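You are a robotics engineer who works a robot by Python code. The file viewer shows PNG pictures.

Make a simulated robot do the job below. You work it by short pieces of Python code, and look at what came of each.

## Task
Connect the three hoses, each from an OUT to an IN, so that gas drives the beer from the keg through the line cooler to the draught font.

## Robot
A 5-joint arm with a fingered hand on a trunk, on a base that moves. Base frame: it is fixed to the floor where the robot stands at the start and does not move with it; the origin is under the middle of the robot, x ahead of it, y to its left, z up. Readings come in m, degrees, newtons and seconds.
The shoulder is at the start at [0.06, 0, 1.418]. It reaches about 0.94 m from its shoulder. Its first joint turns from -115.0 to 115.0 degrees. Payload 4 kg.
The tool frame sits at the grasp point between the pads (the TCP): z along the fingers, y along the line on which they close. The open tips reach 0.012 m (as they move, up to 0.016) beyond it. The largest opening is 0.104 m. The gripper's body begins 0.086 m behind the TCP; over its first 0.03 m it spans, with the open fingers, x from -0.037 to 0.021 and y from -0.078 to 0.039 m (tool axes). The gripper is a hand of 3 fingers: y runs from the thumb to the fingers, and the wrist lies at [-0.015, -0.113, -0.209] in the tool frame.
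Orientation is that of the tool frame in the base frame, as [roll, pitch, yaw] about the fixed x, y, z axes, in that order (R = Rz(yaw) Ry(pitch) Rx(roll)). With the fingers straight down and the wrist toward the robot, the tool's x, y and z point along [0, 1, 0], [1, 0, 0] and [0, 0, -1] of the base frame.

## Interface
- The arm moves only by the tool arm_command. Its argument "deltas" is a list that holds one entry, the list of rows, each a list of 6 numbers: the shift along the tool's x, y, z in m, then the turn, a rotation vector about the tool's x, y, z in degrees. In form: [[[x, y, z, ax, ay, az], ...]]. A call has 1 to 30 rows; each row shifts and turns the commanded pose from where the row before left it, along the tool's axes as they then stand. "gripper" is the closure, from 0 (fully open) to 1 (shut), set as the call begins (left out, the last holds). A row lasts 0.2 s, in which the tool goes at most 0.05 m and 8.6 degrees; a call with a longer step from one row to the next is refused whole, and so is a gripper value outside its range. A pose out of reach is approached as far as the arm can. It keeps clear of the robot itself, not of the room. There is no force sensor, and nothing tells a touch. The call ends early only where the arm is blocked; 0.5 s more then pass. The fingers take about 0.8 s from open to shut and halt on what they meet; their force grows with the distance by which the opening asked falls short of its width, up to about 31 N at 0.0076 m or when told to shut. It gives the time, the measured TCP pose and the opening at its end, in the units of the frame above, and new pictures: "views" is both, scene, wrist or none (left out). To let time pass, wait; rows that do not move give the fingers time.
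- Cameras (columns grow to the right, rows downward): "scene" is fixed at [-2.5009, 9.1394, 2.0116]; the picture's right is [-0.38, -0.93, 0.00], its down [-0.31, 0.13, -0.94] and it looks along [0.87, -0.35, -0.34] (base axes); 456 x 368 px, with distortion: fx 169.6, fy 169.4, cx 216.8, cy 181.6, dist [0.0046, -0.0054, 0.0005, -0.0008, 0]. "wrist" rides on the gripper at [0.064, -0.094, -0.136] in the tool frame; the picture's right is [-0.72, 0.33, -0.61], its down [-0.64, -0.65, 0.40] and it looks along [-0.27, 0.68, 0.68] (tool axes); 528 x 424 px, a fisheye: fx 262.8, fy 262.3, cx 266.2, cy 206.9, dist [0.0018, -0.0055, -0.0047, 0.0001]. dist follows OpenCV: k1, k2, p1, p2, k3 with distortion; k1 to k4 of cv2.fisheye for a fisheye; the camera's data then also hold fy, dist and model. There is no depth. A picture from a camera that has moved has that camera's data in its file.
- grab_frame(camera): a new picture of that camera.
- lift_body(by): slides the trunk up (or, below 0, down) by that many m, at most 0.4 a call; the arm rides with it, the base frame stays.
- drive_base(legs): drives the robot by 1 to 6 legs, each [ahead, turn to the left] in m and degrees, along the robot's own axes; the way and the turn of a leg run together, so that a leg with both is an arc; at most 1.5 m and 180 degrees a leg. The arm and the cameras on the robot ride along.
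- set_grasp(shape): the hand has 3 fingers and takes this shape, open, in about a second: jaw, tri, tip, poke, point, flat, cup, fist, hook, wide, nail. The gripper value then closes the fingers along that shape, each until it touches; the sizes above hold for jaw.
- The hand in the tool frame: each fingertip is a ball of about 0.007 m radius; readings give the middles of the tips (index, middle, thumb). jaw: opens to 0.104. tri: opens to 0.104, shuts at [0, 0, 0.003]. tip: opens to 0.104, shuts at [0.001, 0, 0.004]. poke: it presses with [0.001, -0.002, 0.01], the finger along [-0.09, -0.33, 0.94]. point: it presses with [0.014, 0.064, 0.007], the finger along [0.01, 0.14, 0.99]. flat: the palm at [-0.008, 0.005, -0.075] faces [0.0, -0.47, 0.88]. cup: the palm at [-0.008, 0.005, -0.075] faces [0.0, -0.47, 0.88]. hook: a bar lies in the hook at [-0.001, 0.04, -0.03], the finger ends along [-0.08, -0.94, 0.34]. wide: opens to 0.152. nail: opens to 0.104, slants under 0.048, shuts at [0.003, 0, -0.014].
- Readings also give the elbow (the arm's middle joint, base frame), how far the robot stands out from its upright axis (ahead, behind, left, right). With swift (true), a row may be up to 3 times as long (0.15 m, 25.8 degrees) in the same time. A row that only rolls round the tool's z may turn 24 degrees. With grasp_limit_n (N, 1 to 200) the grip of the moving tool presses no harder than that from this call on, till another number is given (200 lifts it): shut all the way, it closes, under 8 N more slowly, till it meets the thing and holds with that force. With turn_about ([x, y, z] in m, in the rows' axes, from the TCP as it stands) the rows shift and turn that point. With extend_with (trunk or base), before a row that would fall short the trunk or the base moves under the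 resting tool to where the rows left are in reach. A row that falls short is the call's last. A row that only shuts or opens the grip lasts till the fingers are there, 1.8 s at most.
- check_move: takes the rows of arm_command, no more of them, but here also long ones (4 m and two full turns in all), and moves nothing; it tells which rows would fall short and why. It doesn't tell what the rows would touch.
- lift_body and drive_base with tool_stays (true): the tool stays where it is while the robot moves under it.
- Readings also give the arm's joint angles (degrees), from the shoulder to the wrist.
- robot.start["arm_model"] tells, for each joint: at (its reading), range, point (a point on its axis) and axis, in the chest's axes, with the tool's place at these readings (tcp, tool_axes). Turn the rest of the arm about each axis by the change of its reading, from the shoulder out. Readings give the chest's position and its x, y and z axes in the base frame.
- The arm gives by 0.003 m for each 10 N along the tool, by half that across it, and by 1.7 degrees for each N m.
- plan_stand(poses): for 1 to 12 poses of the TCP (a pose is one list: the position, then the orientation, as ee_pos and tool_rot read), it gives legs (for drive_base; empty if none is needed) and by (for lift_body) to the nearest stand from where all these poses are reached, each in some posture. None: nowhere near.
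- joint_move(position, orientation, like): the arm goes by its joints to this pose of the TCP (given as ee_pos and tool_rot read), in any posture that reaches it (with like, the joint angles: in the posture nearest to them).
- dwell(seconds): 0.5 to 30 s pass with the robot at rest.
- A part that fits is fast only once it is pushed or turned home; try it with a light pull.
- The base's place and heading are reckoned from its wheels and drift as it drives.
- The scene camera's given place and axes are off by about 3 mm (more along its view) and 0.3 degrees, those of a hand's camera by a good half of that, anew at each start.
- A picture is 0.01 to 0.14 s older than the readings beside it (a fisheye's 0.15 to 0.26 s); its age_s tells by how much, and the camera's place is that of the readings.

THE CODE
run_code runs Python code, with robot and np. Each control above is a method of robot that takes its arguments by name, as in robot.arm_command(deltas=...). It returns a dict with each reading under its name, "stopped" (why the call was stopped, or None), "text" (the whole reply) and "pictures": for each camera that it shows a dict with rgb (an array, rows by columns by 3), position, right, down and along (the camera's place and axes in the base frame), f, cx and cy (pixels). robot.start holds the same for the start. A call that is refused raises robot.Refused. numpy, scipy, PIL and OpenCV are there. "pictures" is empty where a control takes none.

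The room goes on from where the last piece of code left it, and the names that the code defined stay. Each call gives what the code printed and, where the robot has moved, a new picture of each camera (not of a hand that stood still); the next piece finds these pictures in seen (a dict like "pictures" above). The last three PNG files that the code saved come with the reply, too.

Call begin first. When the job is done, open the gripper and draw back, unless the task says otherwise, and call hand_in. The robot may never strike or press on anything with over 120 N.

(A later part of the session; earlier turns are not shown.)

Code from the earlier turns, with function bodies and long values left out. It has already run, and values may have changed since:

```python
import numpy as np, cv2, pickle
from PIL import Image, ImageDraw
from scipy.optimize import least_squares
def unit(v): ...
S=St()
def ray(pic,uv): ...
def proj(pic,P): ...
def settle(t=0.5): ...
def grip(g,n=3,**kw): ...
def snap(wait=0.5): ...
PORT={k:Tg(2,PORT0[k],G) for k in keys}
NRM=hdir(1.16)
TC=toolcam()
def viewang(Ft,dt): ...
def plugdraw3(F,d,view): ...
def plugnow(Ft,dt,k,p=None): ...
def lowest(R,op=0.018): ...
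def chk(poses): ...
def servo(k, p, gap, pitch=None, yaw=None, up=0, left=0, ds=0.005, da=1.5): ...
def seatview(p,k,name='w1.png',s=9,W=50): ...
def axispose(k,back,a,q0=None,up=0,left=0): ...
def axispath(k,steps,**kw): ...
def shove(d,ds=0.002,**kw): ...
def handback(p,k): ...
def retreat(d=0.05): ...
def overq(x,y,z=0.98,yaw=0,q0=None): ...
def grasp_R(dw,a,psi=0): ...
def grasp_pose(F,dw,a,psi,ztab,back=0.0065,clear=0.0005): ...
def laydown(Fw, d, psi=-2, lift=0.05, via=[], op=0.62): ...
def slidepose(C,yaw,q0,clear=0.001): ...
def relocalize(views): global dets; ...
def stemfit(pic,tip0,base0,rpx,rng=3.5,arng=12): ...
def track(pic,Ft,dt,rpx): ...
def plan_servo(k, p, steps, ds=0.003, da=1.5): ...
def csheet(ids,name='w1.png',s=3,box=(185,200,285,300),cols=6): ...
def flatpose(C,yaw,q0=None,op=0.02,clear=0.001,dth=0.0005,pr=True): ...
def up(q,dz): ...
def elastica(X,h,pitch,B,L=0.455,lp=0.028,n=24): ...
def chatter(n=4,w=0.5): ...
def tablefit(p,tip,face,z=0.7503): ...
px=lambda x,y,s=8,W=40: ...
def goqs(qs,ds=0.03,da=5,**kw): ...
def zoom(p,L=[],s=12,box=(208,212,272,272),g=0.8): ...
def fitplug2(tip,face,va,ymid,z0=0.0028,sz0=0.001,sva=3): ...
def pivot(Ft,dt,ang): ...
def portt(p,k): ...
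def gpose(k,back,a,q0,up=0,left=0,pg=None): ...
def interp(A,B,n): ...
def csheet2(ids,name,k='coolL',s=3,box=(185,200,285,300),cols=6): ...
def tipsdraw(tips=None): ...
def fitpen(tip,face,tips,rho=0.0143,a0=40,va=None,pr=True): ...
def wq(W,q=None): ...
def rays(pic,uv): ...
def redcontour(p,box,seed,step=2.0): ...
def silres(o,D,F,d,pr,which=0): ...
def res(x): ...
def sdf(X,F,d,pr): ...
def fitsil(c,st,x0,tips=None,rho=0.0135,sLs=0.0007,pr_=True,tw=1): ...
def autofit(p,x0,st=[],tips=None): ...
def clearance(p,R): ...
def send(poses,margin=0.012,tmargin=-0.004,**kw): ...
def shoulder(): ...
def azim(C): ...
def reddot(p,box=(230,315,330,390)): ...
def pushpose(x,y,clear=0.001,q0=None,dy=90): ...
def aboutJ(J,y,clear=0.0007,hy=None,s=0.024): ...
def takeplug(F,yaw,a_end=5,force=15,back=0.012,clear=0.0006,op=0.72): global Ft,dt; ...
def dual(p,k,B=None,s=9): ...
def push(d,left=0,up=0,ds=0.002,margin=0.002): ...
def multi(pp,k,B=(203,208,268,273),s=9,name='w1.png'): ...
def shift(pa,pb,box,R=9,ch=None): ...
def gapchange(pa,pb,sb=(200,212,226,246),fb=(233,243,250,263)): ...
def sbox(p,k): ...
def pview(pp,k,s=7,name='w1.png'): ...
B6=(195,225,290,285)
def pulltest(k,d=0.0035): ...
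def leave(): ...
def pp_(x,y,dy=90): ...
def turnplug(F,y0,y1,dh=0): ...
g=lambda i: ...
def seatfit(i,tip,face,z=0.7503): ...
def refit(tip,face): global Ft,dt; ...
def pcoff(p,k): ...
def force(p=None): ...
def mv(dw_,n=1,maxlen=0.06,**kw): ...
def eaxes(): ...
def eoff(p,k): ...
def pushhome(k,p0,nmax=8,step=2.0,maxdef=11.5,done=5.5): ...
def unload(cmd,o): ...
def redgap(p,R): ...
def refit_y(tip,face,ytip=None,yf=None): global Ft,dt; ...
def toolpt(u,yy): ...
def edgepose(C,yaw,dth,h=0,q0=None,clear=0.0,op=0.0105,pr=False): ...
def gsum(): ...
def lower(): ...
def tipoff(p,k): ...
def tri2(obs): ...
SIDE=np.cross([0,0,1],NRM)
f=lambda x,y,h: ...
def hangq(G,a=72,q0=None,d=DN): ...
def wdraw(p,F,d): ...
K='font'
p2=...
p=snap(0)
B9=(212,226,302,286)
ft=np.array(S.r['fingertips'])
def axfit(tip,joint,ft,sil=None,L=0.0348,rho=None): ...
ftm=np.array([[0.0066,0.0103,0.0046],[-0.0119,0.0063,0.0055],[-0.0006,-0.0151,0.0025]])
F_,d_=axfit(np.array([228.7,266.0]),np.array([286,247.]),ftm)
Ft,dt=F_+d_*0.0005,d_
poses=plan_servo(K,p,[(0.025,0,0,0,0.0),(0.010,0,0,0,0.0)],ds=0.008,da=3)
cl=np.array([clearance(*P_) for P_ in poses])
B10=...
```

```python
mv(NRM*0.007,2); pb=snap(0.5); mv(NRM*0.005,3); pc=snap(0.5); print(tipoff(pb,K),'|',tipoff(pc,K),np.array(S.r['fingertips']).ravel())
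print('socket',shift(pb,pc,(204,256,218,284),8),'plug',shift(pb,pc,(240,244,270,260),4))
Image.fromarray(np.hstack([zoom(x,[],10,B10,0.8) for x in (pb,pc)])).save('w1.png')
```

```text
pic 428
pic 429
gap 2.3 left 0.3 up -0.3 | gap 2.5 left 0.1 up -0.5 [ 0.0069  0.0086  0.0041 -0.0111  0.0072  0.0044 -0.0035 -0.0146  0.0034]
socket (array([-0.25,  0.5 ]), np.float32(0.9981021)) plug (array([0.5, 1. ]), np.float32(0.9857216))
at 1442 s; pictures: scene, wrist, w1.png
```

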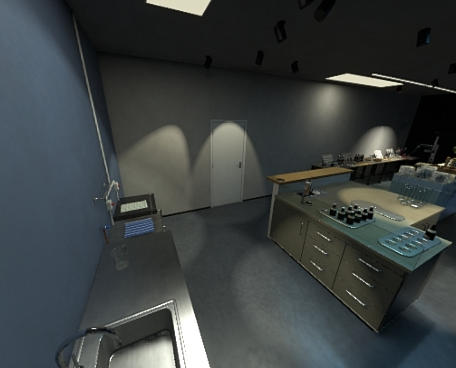

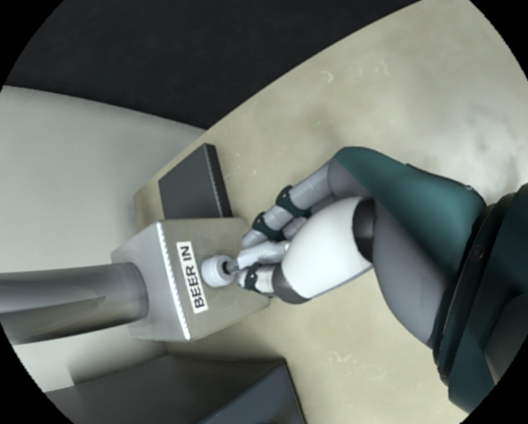

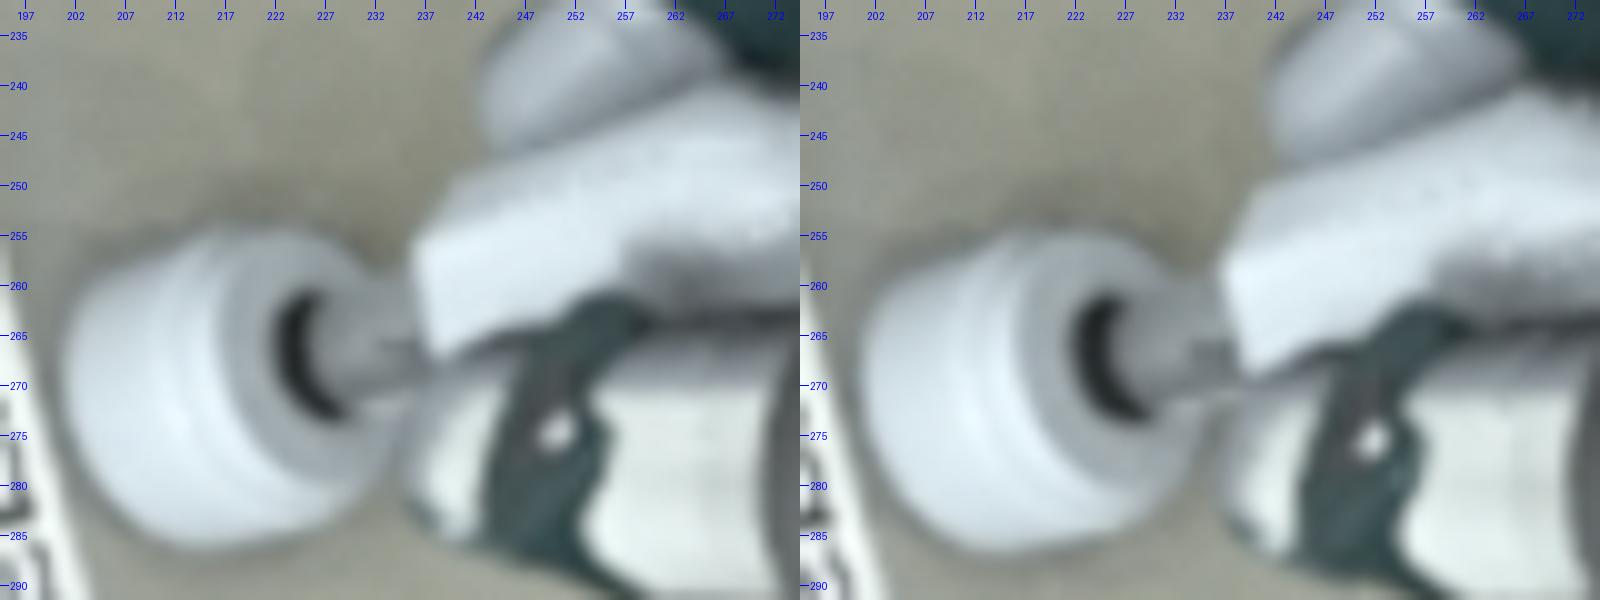

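```python
def onface(p,u,k):
    o=np.array(p['position']); r_=ray(p,np.array(u,float)); return o+r_*((PORT[k]-o)@NRM)/(r_@NRM)
dv=onface(pb,(226.2,267.0),K)-onface(pb,(228.8,266.3),K); print(dv*1000); assert np.linalg.norm(dv)<0.004
mv(-NRM*0.007,2); mv(dv,1); pa=snap(0.5); mv(NRM*0.003,2); pb=snap(0.5); print(tipoff(pa,K),'|',tipoff(pb,K),np.array(S.r['fingertips']).ravel())
Image.fromarray(np.hstack([zoom(x,[],10,B10,0.8) for x in (pa,pb)])).save('w1.png')
```

```text
[-0.0014  0.0838  2.8869]
pic 430
pic 431
gap 5.7 left 0.2 up 2.9 | gap 1.8 left 0.6 up 2.2 [ 0.0082  0.0109  0.0042 -0.0106  0.0067  0.0049  0.     -0.015   0.0034]
at 1446 s; pictures: scene, wrist, w1.png
```

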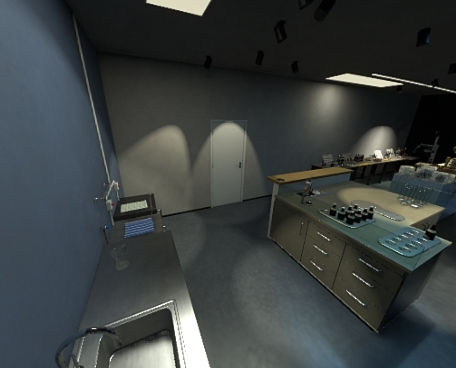

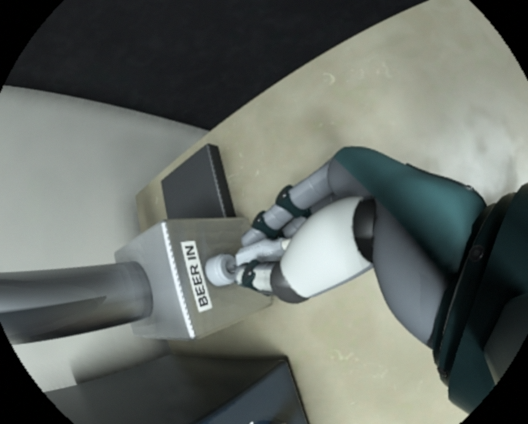

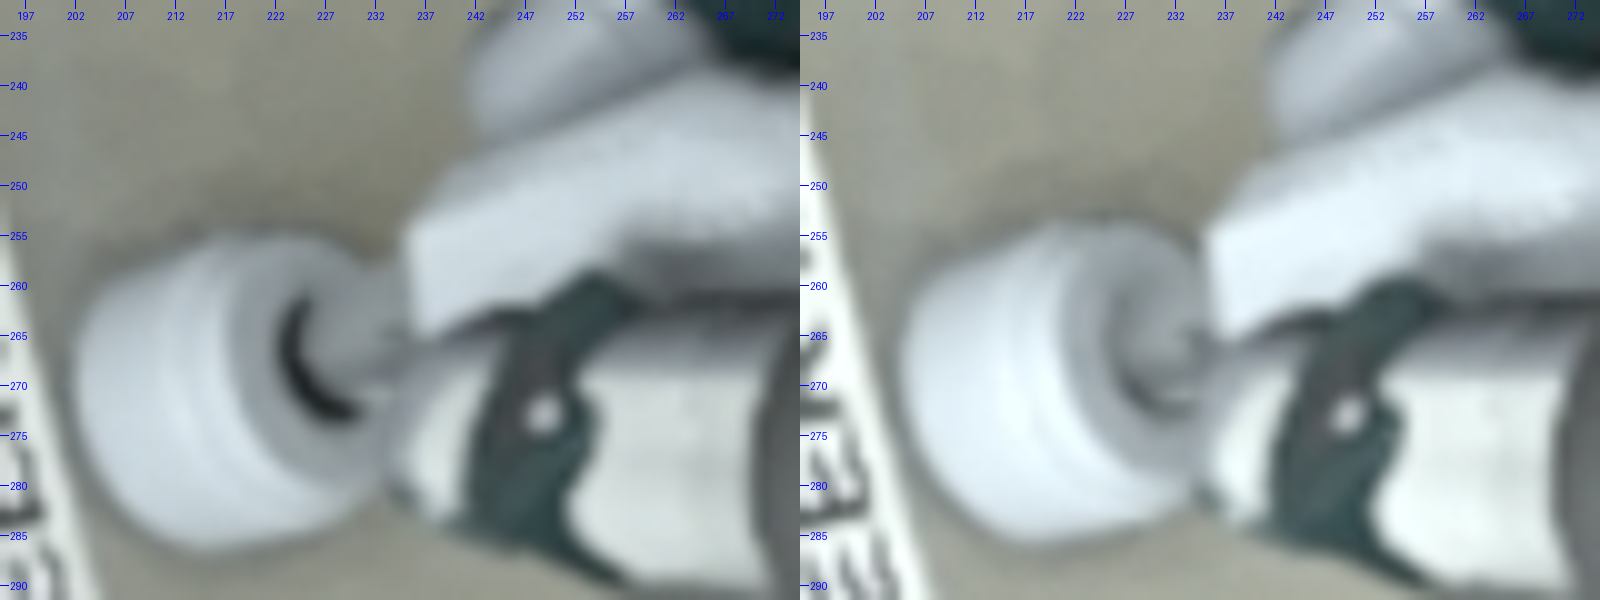

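```python
pp=[pb]
for i in range(2):
    mv(NRM*0.003,2); p=snap(0.5); pp.append(p); print(tipoff(p,K),np.array(S.r['fingertips']).ravel(),'socket',shift(pp[-2],p,(206,256,220,282),8),'plug',shift(pp[-2],p,(244,244,270,258),4))
Image.fromarray(np.hstack([zoom(x,[],10,B10,0.8) for x in pp[-2:]])).save('w1.png')
```

```text
pic 432
gap -1.2 left 0.9 up 2.9 [ 0.0083  0.0104  0.005  -0.0106  0.0067  0.0049  0.     -0.015   0.0034] socket (array([ 2., -1.]), np.float32(0.99743414)) plug (array([0.25, 0.  ]), np.float32(0.99668974))
pic 433
gap -2.6 left 0.8 up 2.3 [ 0.0074  0.0101  0.0059 -0.0119  0.0067  0.0048 -0.0009 -0.0148  0.0023] socket (array([2.25, 0.25]), np.float32(0.99849194)) plug (array([1.  , 0.75]), np.float32(0.9870884))
at 1448 s; pictures: scene, wrist, w1.png
```

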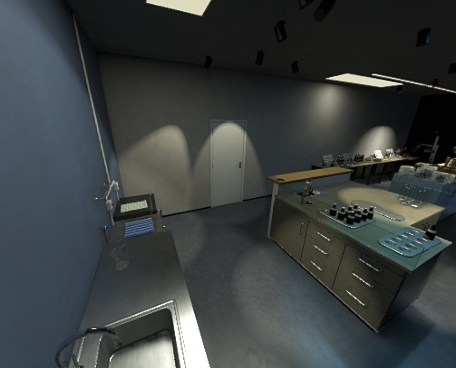

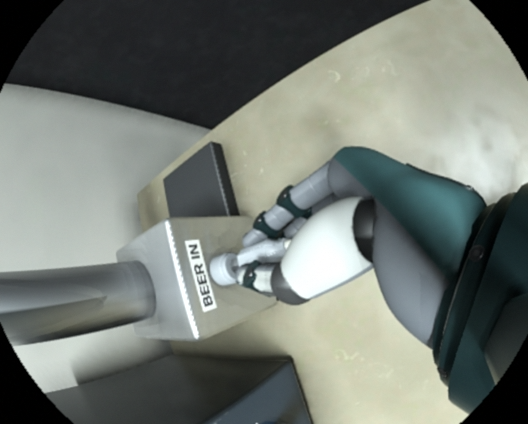

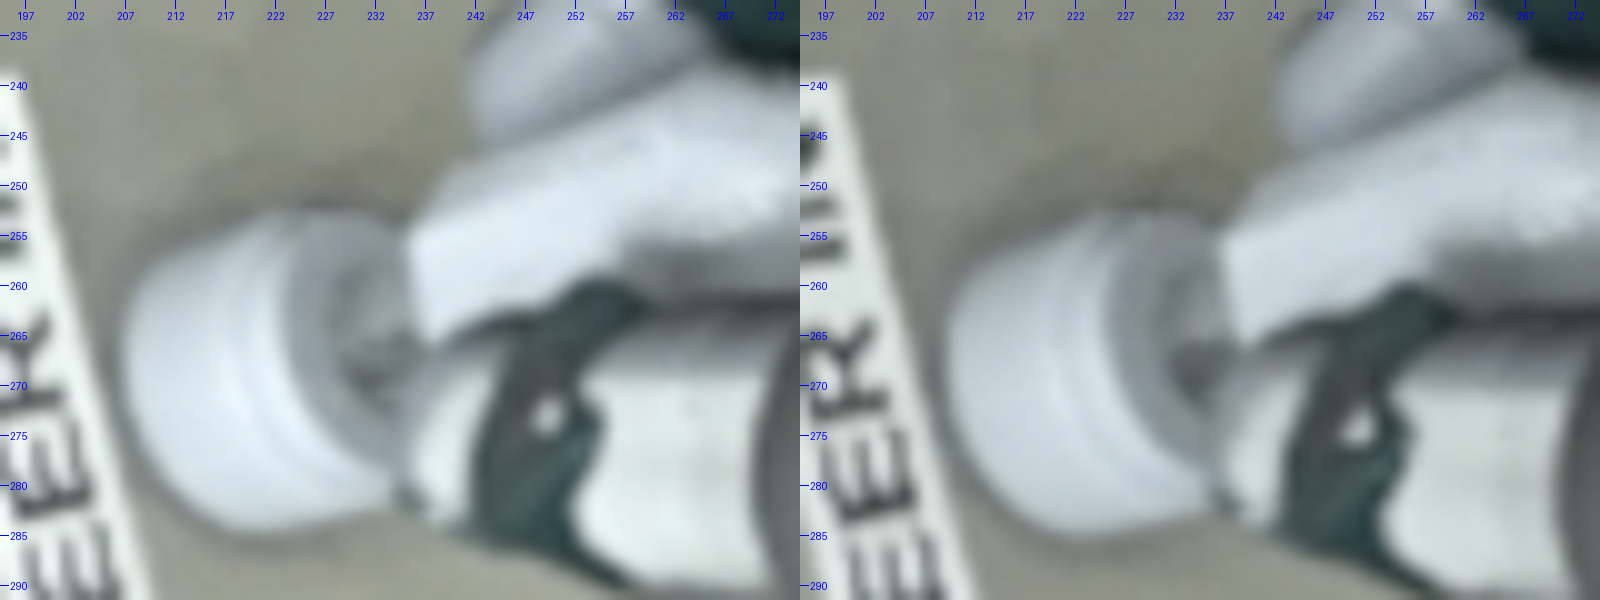

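```python
def gapof(p,k): return -(p['tp']+p['tR']@(Ft+0.018*dt)-PORT[k])@NRM*1000
gc=1.8-6
for i in range(3):
    mv(NRM*0.0027,2); gc-=2.7; p=snap(0.5); pp.append(p); print(round(gc,1),tipoff(p,K),np.array(S.r['fingertips']).ravel(),'socket',shift(pp[-2],p,(208,256,222,282),8)[0],'plug',shift(pp[-2],p,(246,244,270,258),4)[0])
    if gapof(p,K)-gc>5: break
Image.fromarray(np.hstack([zoom(x,[],10,B10,0.8) for x in pp[-2:]])).save('w1.png')
```

```text
pic 434
-6.9 gap -6.0 left 0.7 up 2.4 [ 0.0074  0.0101  0.0059 -0.0122  0.0068  0.005  -0.0009 -0.0148  0.0023] socket [ 1.75 -1.  ] plug [0.  0.5]
pic 435
-9.6 gap -7.8 left -0.1 up 1.6 [ 0.0074  0.0101  0.0059 -0.012   0.006   0.0056 -0.0009 -0.0148  0.0023] socket [ 1.75 -0.5 ] plug [-0.5  0. ]
pic 436
-12.3 gap -10.1 left 0.7 up 1.3 [ 0.0074  0.0101  0.0059 -0.0112  0.0071  0.0045 -0.0009 -0.0148  0.0023] socket [ 1.  -0.5] plug [ 0.5  -0.25]
at 1452 s; pictures: scene, wrist, w1.png
```

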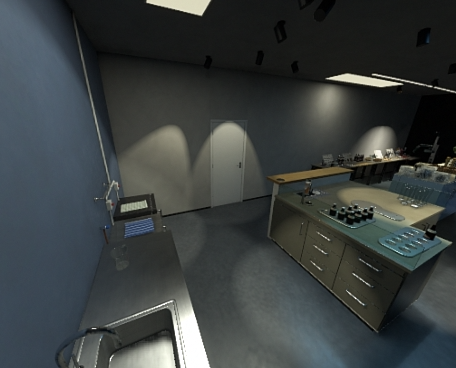

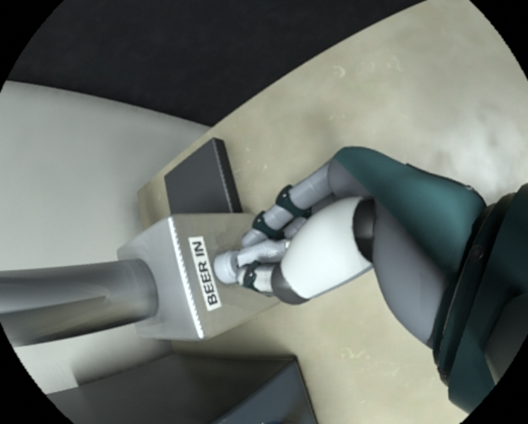

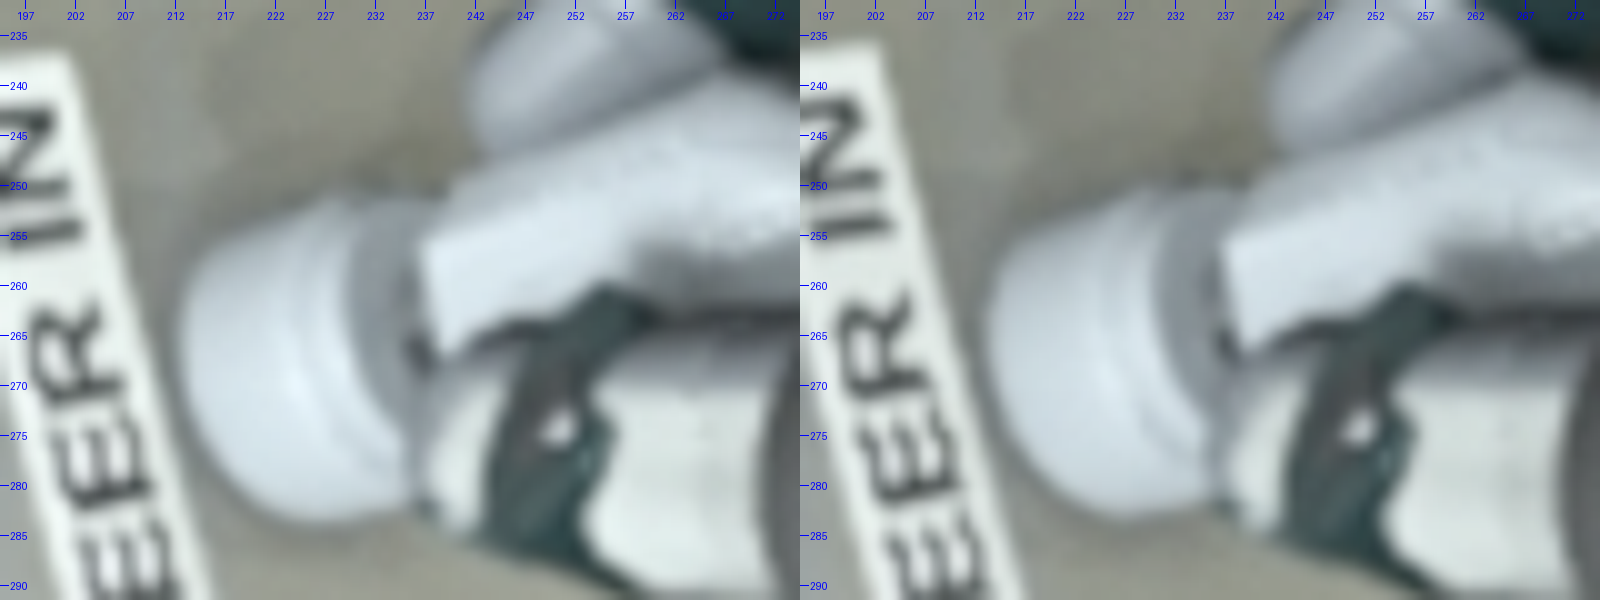

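```python
mv(-NRM*0.002,1); grip(0.80,3); pa=snap(0.5); mv(-NRM*0.006,2,gripper=0.68); pb=snap(0.5); print(eoff(pb,K),pcoff(pb,K))
Image.fromarray(np.hstack([zoom(x,portt(x,K),8,(195,225,295,295),0.8) for x in (pa,pb)])).save('w1.png')
poses,q=axispath(K,[(0.024,66),(0.023,54)],up=0.0015); print(np.array([clearance(*P_) for P_ in poses]).min(0),q.round(1),S.q.round(1))
```

```text
opening 0.0202 [ 0.0063  0.016   0.0039 -0.0115  0.0179  0.0038 -0.0001 -0.0186  0.0029]
pic 437
pic 438
[20.8 -1.  -1.8] [20.8  1.9  0.7]
[0.0266 0.0256] [ 25.8  77.7  74.2 -18.7  92.3] [ 24.6  81.   75.5 -28.7 125.8]
at 1456 s; pictures: scene, wrist, w1.png
```

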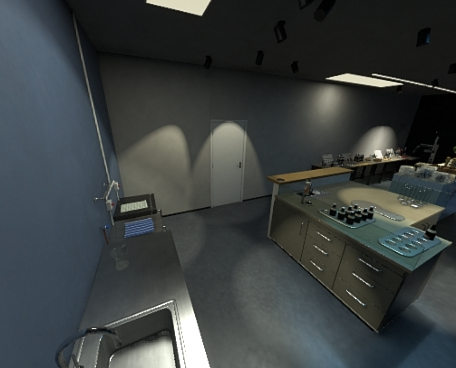

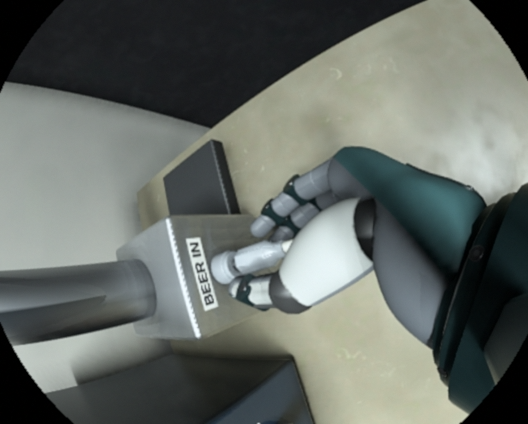

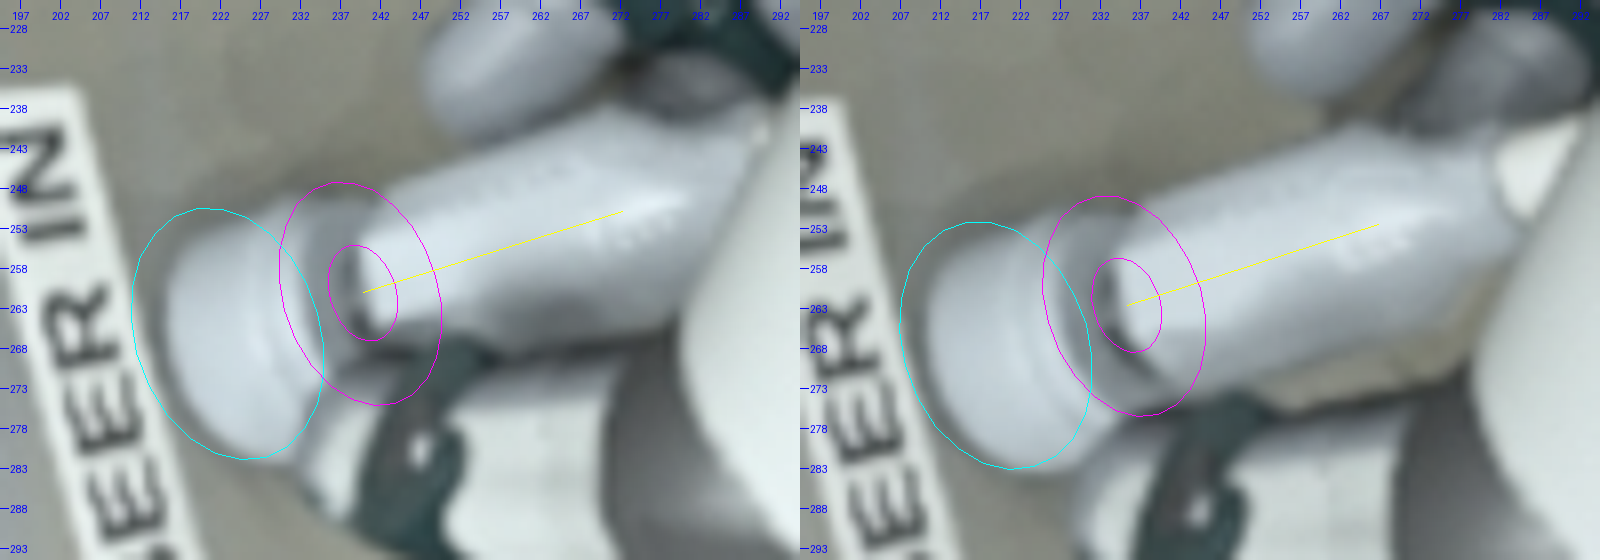

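```python
def pushgrip(k,steps,left=0.0,up_=0.0,back=21.3,e_=-3.4):
    poses,q=axispath(k,steps,up=up_,left=left); send(poses,margin=0.005); settle()
    e,y=eaxes(); p=snap(0.5); o=eoff(p,k); off=(SIDE*left+np.array([0,0,up_]))*1000; tg=np.array([back,e_+off@e,off@y])
    dd=(-(tg[0]-o[0])*NRM+(tg[1]-o[1])*e+(tg[2]-o[2])*y)/1000; assert np.linalg.norm(dd)<0.009,dd
    mv(dd,2); pa=snap(0.5); free=eoff(pa,k); print('free',free,'target',tg.round(1))
    grip(1,6,grasp_limit_n=5); p=snap(0); print(eoff(p,k)-free)
    grip(1,3,grasp_limit_n=200); p0=snap(0); print(eoff(p0,k)-free)
    Image.fromarray(np.hstack([zoom(x,portt(x,k),5,B6,0.8) for x in (pa,p,p0)])).save('w1.png'); return p0
p0=pushgrip(K,[(0.024,66),(0.023,54)],left=0.0008,up_=0.0)
```

```text
err mm [-3.4 -1.  -0.9] deg [ 0.14  0.16 -0.29]
pic 439
pic 440
free [19.4 -3.6 -0.8] target [21.3 -3.8 -0.7]
opening 0.0105 [ 0.006   0.0139  0.0055 -0.0106  0.0105  0.0037  0.0004 -0.0152  0.003 ]
pic 441
[-0.1  0.3  0.3]
opening 0.0079 [ 0.0077  0.0111  0.0046 -0.0112  0.0062  0.0019 -0.0004 -0.0122  0.0023]
pic 442
[-0.3  0.2 -0.1]
at 1464 s; pictures: scene, wrist, w1.png
```

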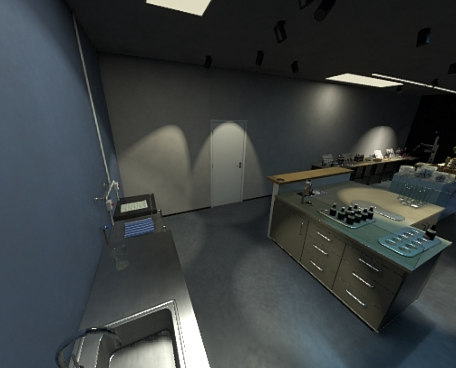

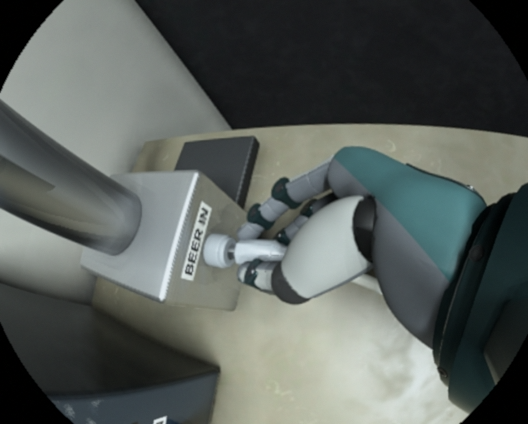

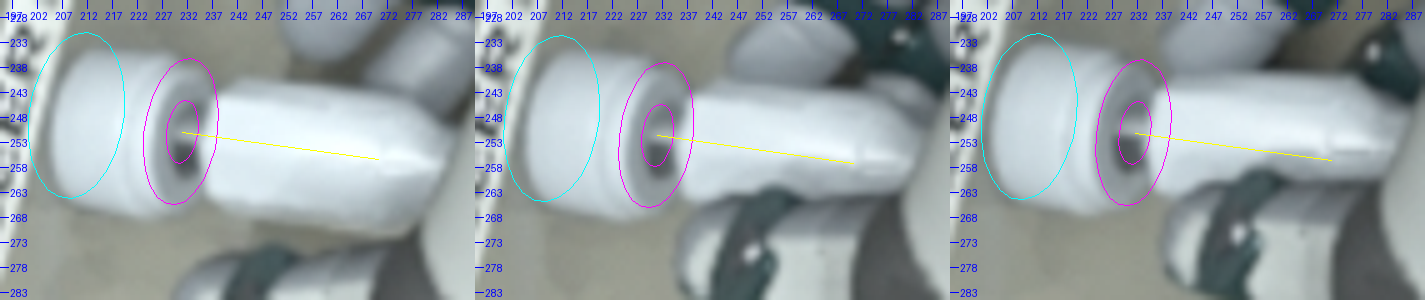

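```python
cmd,o=pushhome(K,p0,nmax=9,done=6.5)
```

```text
pic 443
[ 2.  -0.5  0. ] moved 0.1 e -0.2 y -0.3 0.0067 [ 0.0129  0.0062 -0.0123]
pic 444
[ 4. -1.  0.] moved 0.2 e -0.3 y -0.4 0.0067 [ 0.0129  0.0062 -0.0123]
pic 445
[ 6.  -1.6  0. ] moved 1.2 e -0.1 y -0.4 0.0068 [ 0.0129  0.0062 -0.0123]
pic 446
[ 8.  -2.1  0. ] moved 1.3 e -0.6 y 0.8 0.0072 [ 0.0131  0.0062 -0.0123]
pic 447
[10.  -2.6  0. ] moved 1.4 e -0.7 y 0.5 0.0071 [ 0.0117  0.0062 -0.0123]
pic 448
[12.  -3.1  0. ] moved 1.8 e -0.8 y 1.1 0.0072 [ 0.0133  0.0056 -0.012 ]
pic 449
[14.  -3.6  0. ] moved 2.3 e -0.7 y 1.7 0.0072 [ 0.0122  0.0056 -0.012 ]
at 1468 s; pictures: scene, wrist, w1.png
```

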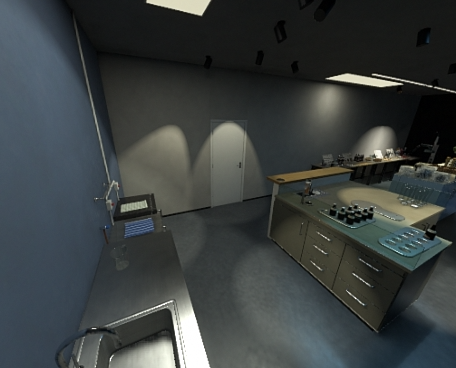

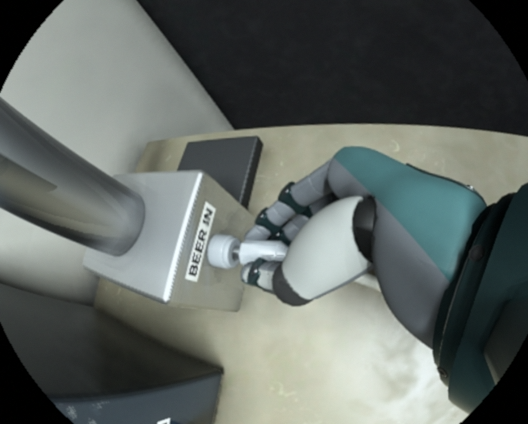

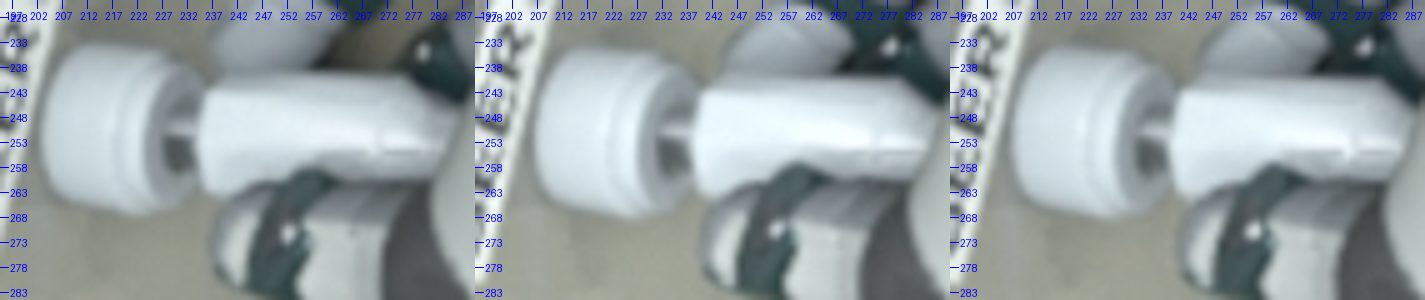

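```python
e,y=eaxes(); o0=eoff(p0,K); pp=[]
for i in range(3):
    d=np.array([0,-1.0,-1.5]); cmd=cmd+d; mv((d[1]*e+d[2]*y)/1000,1); p=snap(0); o=eoff(p,K)-o0; pp.append(p)
    print(cmd.round(1),'moved %.1f e %.1f y %.1f'%(-o[0],o[1],o[2]),S.op,np.array(S.r['fingertips'])[:,1])
    if -o[0]>6: break
Image.fromarray(np.hstack([zoom(x,portt(x,K),5,B6,0.8) for x in pp])).save('w1.png')
```

```text
pic 450
[14.  -4.6 -1.5] moved 2.5 e -0.9 y 1.6 0.0072 [ 0.013   0.0056 -0.012 ]
pic 451
[14.  -5.6 -3. ] moved 2.5 e -1.1 y 1.3 0.0074 [ 0.013   0.0056 -0.012 ]
pic 452
[14.  -6.6 -4.5] moved 4.1 e -1.1 y 0.0 0.0074 [ 0.013   0.0056 -0.0116]
at 1469 s; pictures: scene, wrist, w1.png
```

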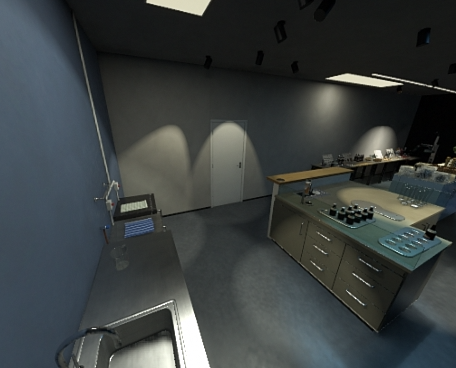

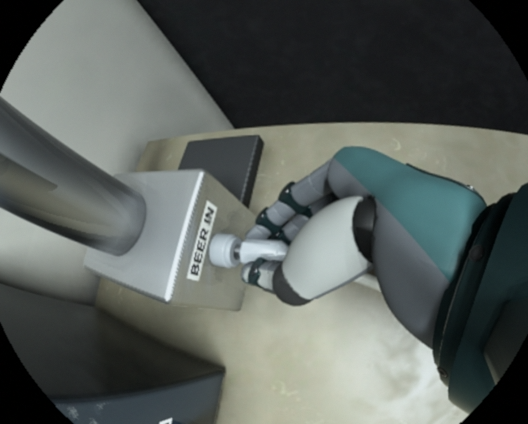

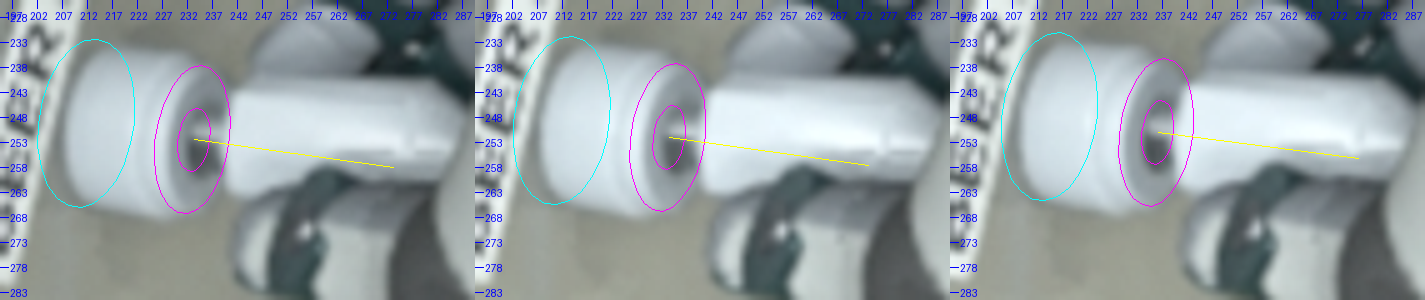

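```python
def unload(cmd,o):
    e,y=eaxes(); d=np.array([-o[0],o[1],o[2]*0])-cmd; d[0]+=0.5; assert np.linalg.norm(d)<18
    mv((d[0]*NRM+d[1]*e+d[2]*y)/1000,3); grip(0.66,4); p=snap(0.5); return p
p=unload(cmd,o); print(eoff(p,K))
p0=pushgrip(K,[(0.023,60),(0.023,68)],left=0.0008,up_=0.0,back=23,e_=-1.2)
```

```text
opening 0.0348 [ 0.0058  0.025   0.0043 -0.011   0.0249  0.0045 -0.0003 -0.0254  0.0026]
pic 453
[15.2 -4.1 -0.5]
  err mm [-1.5 -0.6  0.4] deg [-0.05  0.32  0.2 ]
pic 454
pic 455
free [22.6 -2.  -1. ] target [23.  -1.6 -0.7]
opening 0.0091 [ 0.0056  0.0128  0.0061 -0.0115  0.011   0.0035 -0.0004 -0.015   0.0029]
pic 456
[-0.1 -0.1  0.4]
opening 0.0072 [ 0.0084  0.0122  0.0035 -0.011   0.0082  0.0029 -0.0015 -0.0118  0.0034]
pic 457
[ 0.1 -1.5  0.5]
at 1479 s; pictures: scene, wrist, w1.png
```

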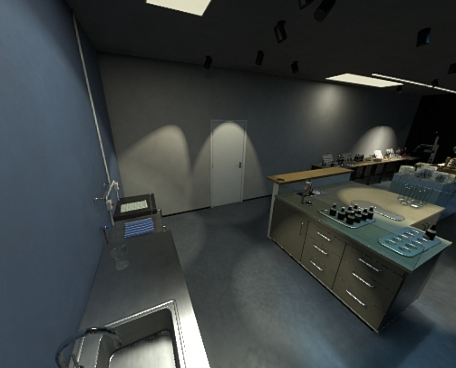

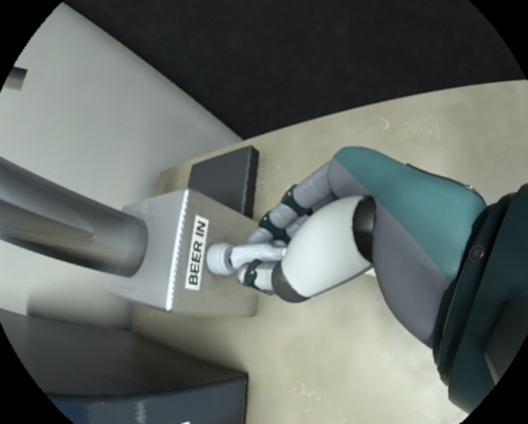

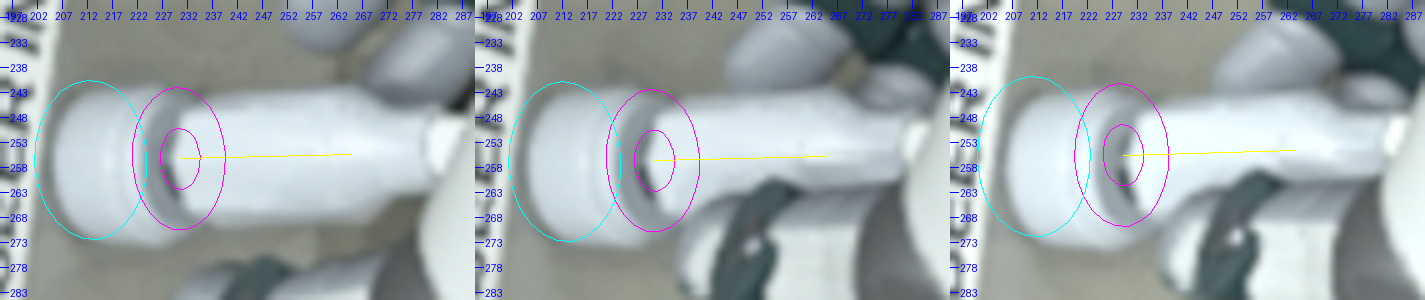

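```python
e,y=eaxes(); mv((-2.0*e-1.0*y)/1000,1); p0=snap(0.5); print(eoff(p0,K))
cmd,o=pushhome(K,p0,nmax=9,done=6.5)
```

```text
pic 458
[22.2 -3.3  0.2]
pic 459
[ 2.  -0.5  0. ] moved -0.5 e 0.1 y -1.1 0.0067 [ 0.0131  0.008  -0.012 ]
pic 460
[ 4. -1.  0.] moved -0.0 e 0.2 y -1.1 0.0066 [ 0.0133  0.0082 -0.012 ]
pic 461
[ 6.  -1.6  0. ] moved 0.4 e -0.6 y -1.3 0.007 [ 0.0133  0.0067 -0.0124]
pic 462
[ 8.  -2.1  0. ] moved 1.3 e -0.6 y -0.8 0.0065 [ 0.0133  0.0067 -0.0119]
pic 463
[10.  -2.6  0. ] moved 1.3 e -0.6 y -1.0 0.0065 [ 0.0135  0.0067 -0.0119]
pic 464
[12.  -3.1  0. ] moved 1.4 e -1.2 y -1.2 0.0065 [ 0.0135  0.0069 -0.0119]
pic 465
[14.  -3.6  0. ] moved 2.1 e -1.1 y -1.6 0.0065 [ 0.0135  0.0057 -0.0119]
at 1484 s; pictures: scene, wrist, w1.png
```

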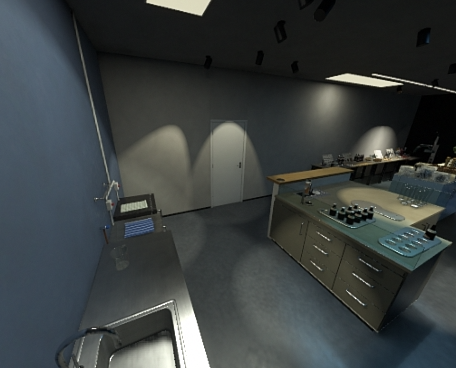

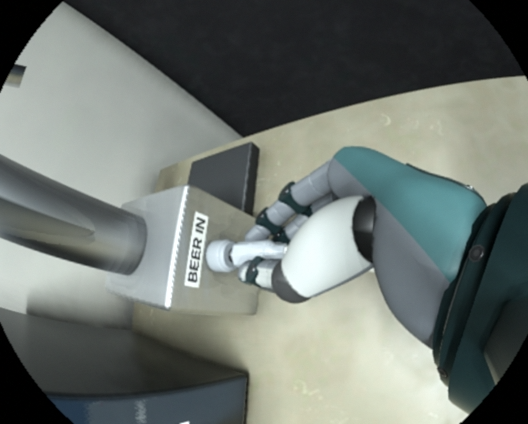

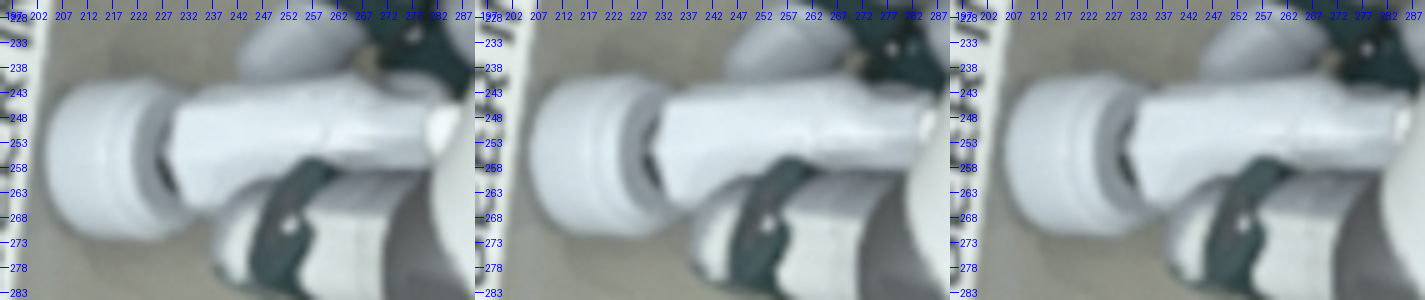

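```python
e,y=eaxes(); o0=eoff(p0,K); pp=[]
for i in range(3):
    d=np.array([1.5,-0.2,0]); cmd=cmd+d; mv((d[0]*NRM+d[1]*e)/1000,1); p=snap(0); o=eoff(p,K)-o0; pp.append(p)
    print(cmd.round(1),'moved %.1f e %.1f y %.1f'%(-o[0],o[1],o[2]),S.op,np.array(S.r['fingertips'])[:,1])
    if -o[0]>5.5: break
Image.fromarray(np.hstack([zoom(x,portt(x,K),5,B6,0.8) for x in pp])).save('w1.png')
```

```text
pic 466
[15.5 -3.8  0. ] moved 3.6 e -2.3 y -0.7 0.0064 [ 0.0119  0.0057 -0.0121]
pic 467
[17. -4.  0.] moved 3.7 e -1.9 y -1.1 0.0065 [ 0.0119  0.0053 -0.0121]
pic 468
[18.5 -4.2  0. ] moved 5.3 e -2.7 y 0.2 0.0065 [ 0.0119  0.004  -0.0111]
at 1485 s; pictures: scene, wrist, w1.png
```

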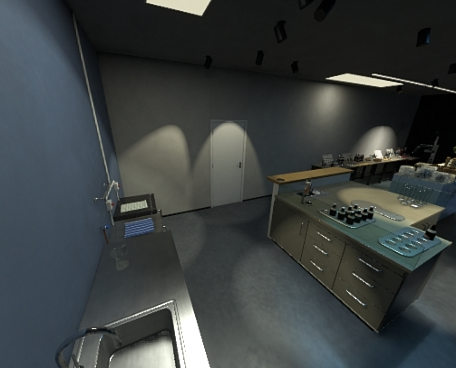

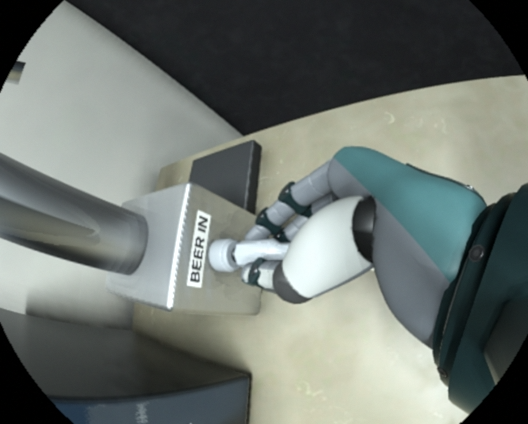

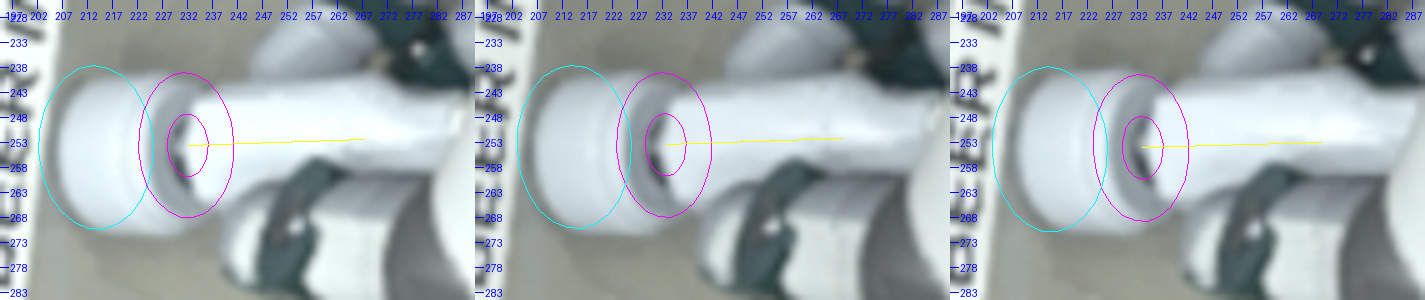

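```python
p=unload(cmd,o); print(eoff(p,K))
def neckgrip(k,steps,left=0.0,up_=0.0,back=38,e_=-0.5,force=15):
    poses,q=axispath(k,steps,up=up_,left=left); print(np.array([clearance(*P_) for P_ in poses]).min(0),q.round(1)); send(poses,margin=0.005); settle()
    e,y=eaxes(); p=snap(0.5); o=eoff(p,k); off=(SIDE*left+np.array([0,0,up_]))*1000; tg=np.array([back,e_+off@e,off@y+1.0])
    dd=(-(tg[0]-o[0])*NRM+(tg[1]-o[1])*e+(tg[2]-o[2])*y)/1000; assert np.linalg.norm(dd)<0.009,dd
    mv(dd,2); pa=snap(0.5); free=eoff(pa,k); print('free',free,'target',tg.round(1))
    grip(1,6,grasp_limit_n=4); p=snap(0); print(eoff(p,k)-free)
    grip(1,3,grasp_limit_n=force); p0=snap(0); print(eoff(p0,k)-free)
    Image.fromarray(np.hstack([zoom(x,portt(x,k),5,(185,220,295,295),0.8) for x in (pa,p,p0)])).save('w1.png'); return p0
p0=neckgrip(K,[(0.026,70),(0.038,78)],left=0.0008)
```

```text
opening 0.0358 [ 0.0058  0.0239  0.0045 -0.0118  0.0249  0.0048  0.001  -0.0263  0.0033]
pic 469
[17.3 -6.1 -0.5]
[0.027  0.0265] [ 25.8  83.5  78.7 -43.9 112.9]
  err mm [-0.9  1.2  0.3] deg [-0.45  0.1   0.27]
pic 470
pic 471
free [37.8 -0.8  0. ] target [38.  -0.9  0.3]
opening 0.007 [ 0.0061  0.0108  0.0044 -0.0115  0.0075  0.0032  0.0007 -0.0135  0.0036]
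pic 472
[ 1.1 -0.7 -0.3]
opening 0.0066 [ 0.005   0.0101  0.0041 -0.0115  0.0075  0.0032  0.0016 -0.012   0.0027]
pic 473
[ 1.1 -0.3 -0. ]
at 1495 s; pictures: scene, wrist, w1.png
```

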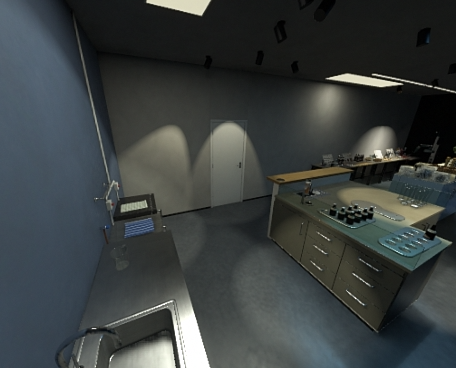

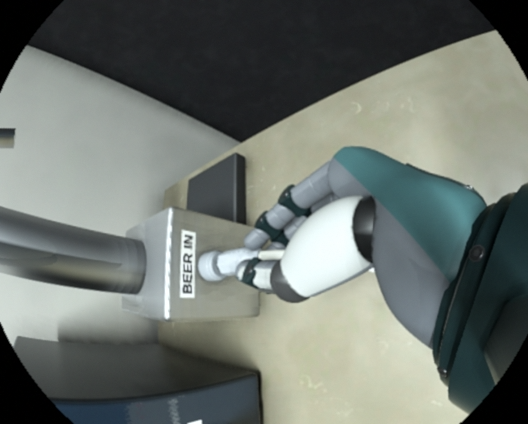

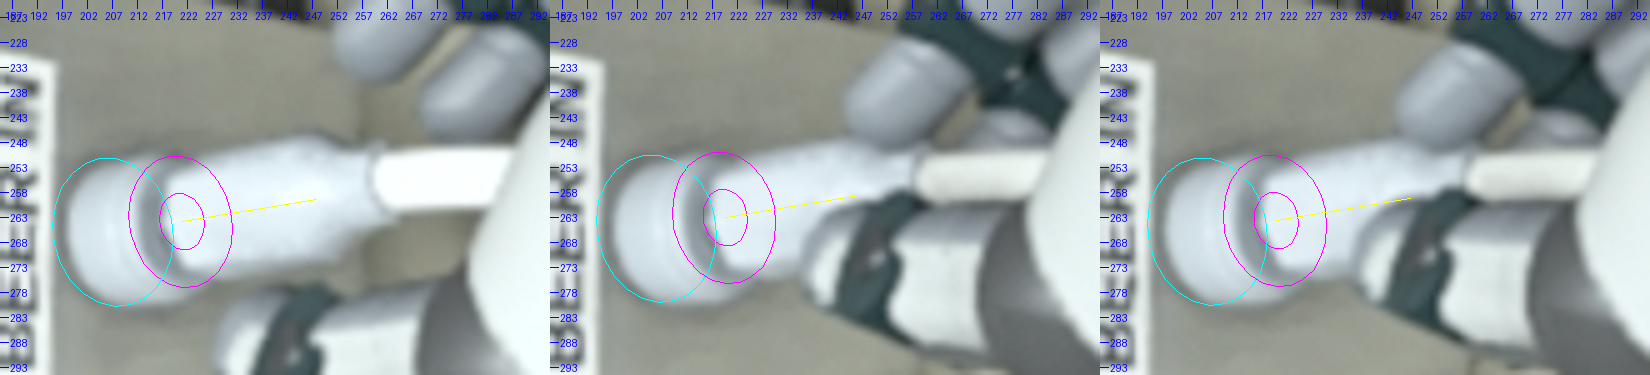

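```python
def pushhome(k,p0,nmax=10,step=2.0,maxdef=14,done=7,box=(185,220,295,295)):
    e,y=eaxes(); o0=eoff(p0,k); cmd=np.zeros(3); pp=[p0]; c_,s_=S.R[:,0]@NRM,S.R[:,2]@NRM; ke=c_*s_/(c_*c_+2*s_*s_)
    for i in range(nmax):
        d=np.array([step,-ke*step,0]); cmd+=d; mv((d[0]*NRM+d[1]*e)/1000,1); p=snap(0); o=eoff(p,k)-o0; pp.append(p)
        print(cmd.round(1),'moved %.1f e %.1f y %.1f'%(-o[0],o[1],o[2]),S.op,np.array(S.r['fingertips'])[:,1])
        if cmd[0]+o[0]>maxdef or -o[0]>done or abs(o[1])>3.5 or abs(o[2])>3.5: break
    Image.fromarray(np.hstack([zoom(x,[],5,box,0.9) for x in (pp[0],pp[-2],pp[-1])])).save('w1.png'); return cmd,o
grip(1,2,grasp_limit_n=25); p0=snap(0); cmd,o=pushhome(K,p0)
```

```text
opening 0.0066 [ 0.005   0.0101  0.0041 -0.0113  0.0058  0.0028  0.0014 -0.0136  0.0033]
pic 474
pic 475
[ 2.  -0.2  0. ] moved 1.1 e 0.7 y 0.5 0.0062 [ 0.0101  0.0065 -0.0136]
pic 476
[ 4.  -0.4  0. ] moved 1.4 e 0.5 y 0.9 0.0065 [ 0.0101  0.006  -0.0128]
pic 477
[ 6.  -0.6  0. ] moved 1.5 e -0.2 y 0.7 0.0066 [ 0.0089  0.006  -0.0128]
pic 478
[ 8.  -0.9  0. ] moved 2.1 e -0.4 y 0.9 0.0069 [ 0.0089  0.006  -0.0128]
pic 479
[10.  -1.1  0. ] moved 2.6 e -0.5 y 1.2 0.007 [ 0.0089  0.006  -0.0128]
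pic 480
[12.  -1.3  0. ] moved 6.3 e -1.2 y 1.4 0.0055 [ 0.0089  0.006  -0.0128]
pic 481
[14.  -1.5  0. ] moved 6.6 e -1.3 y 1.2 0.0055 [ 0.0089  0.006  -0.0128]
pic 482
[16.  -1.7  0. ] moved 6.6 e -0.8 y 1.5 0.0055 [ 0.0089  0.006  -0.0128]
pic 483
[18.  -1.9  0. ] moved 6.8 e -0.8 y 1.3 0.0056 [ 0.0089  0.006  -0.0128]
pic 484
[20.  -2.1  0. ] moved 7.7 e -0.3 y 0.0 0.0061 [ 0.0091  0.006  -0.0128]
at 1500 s; pictures: scene, wrist, w1.png
```

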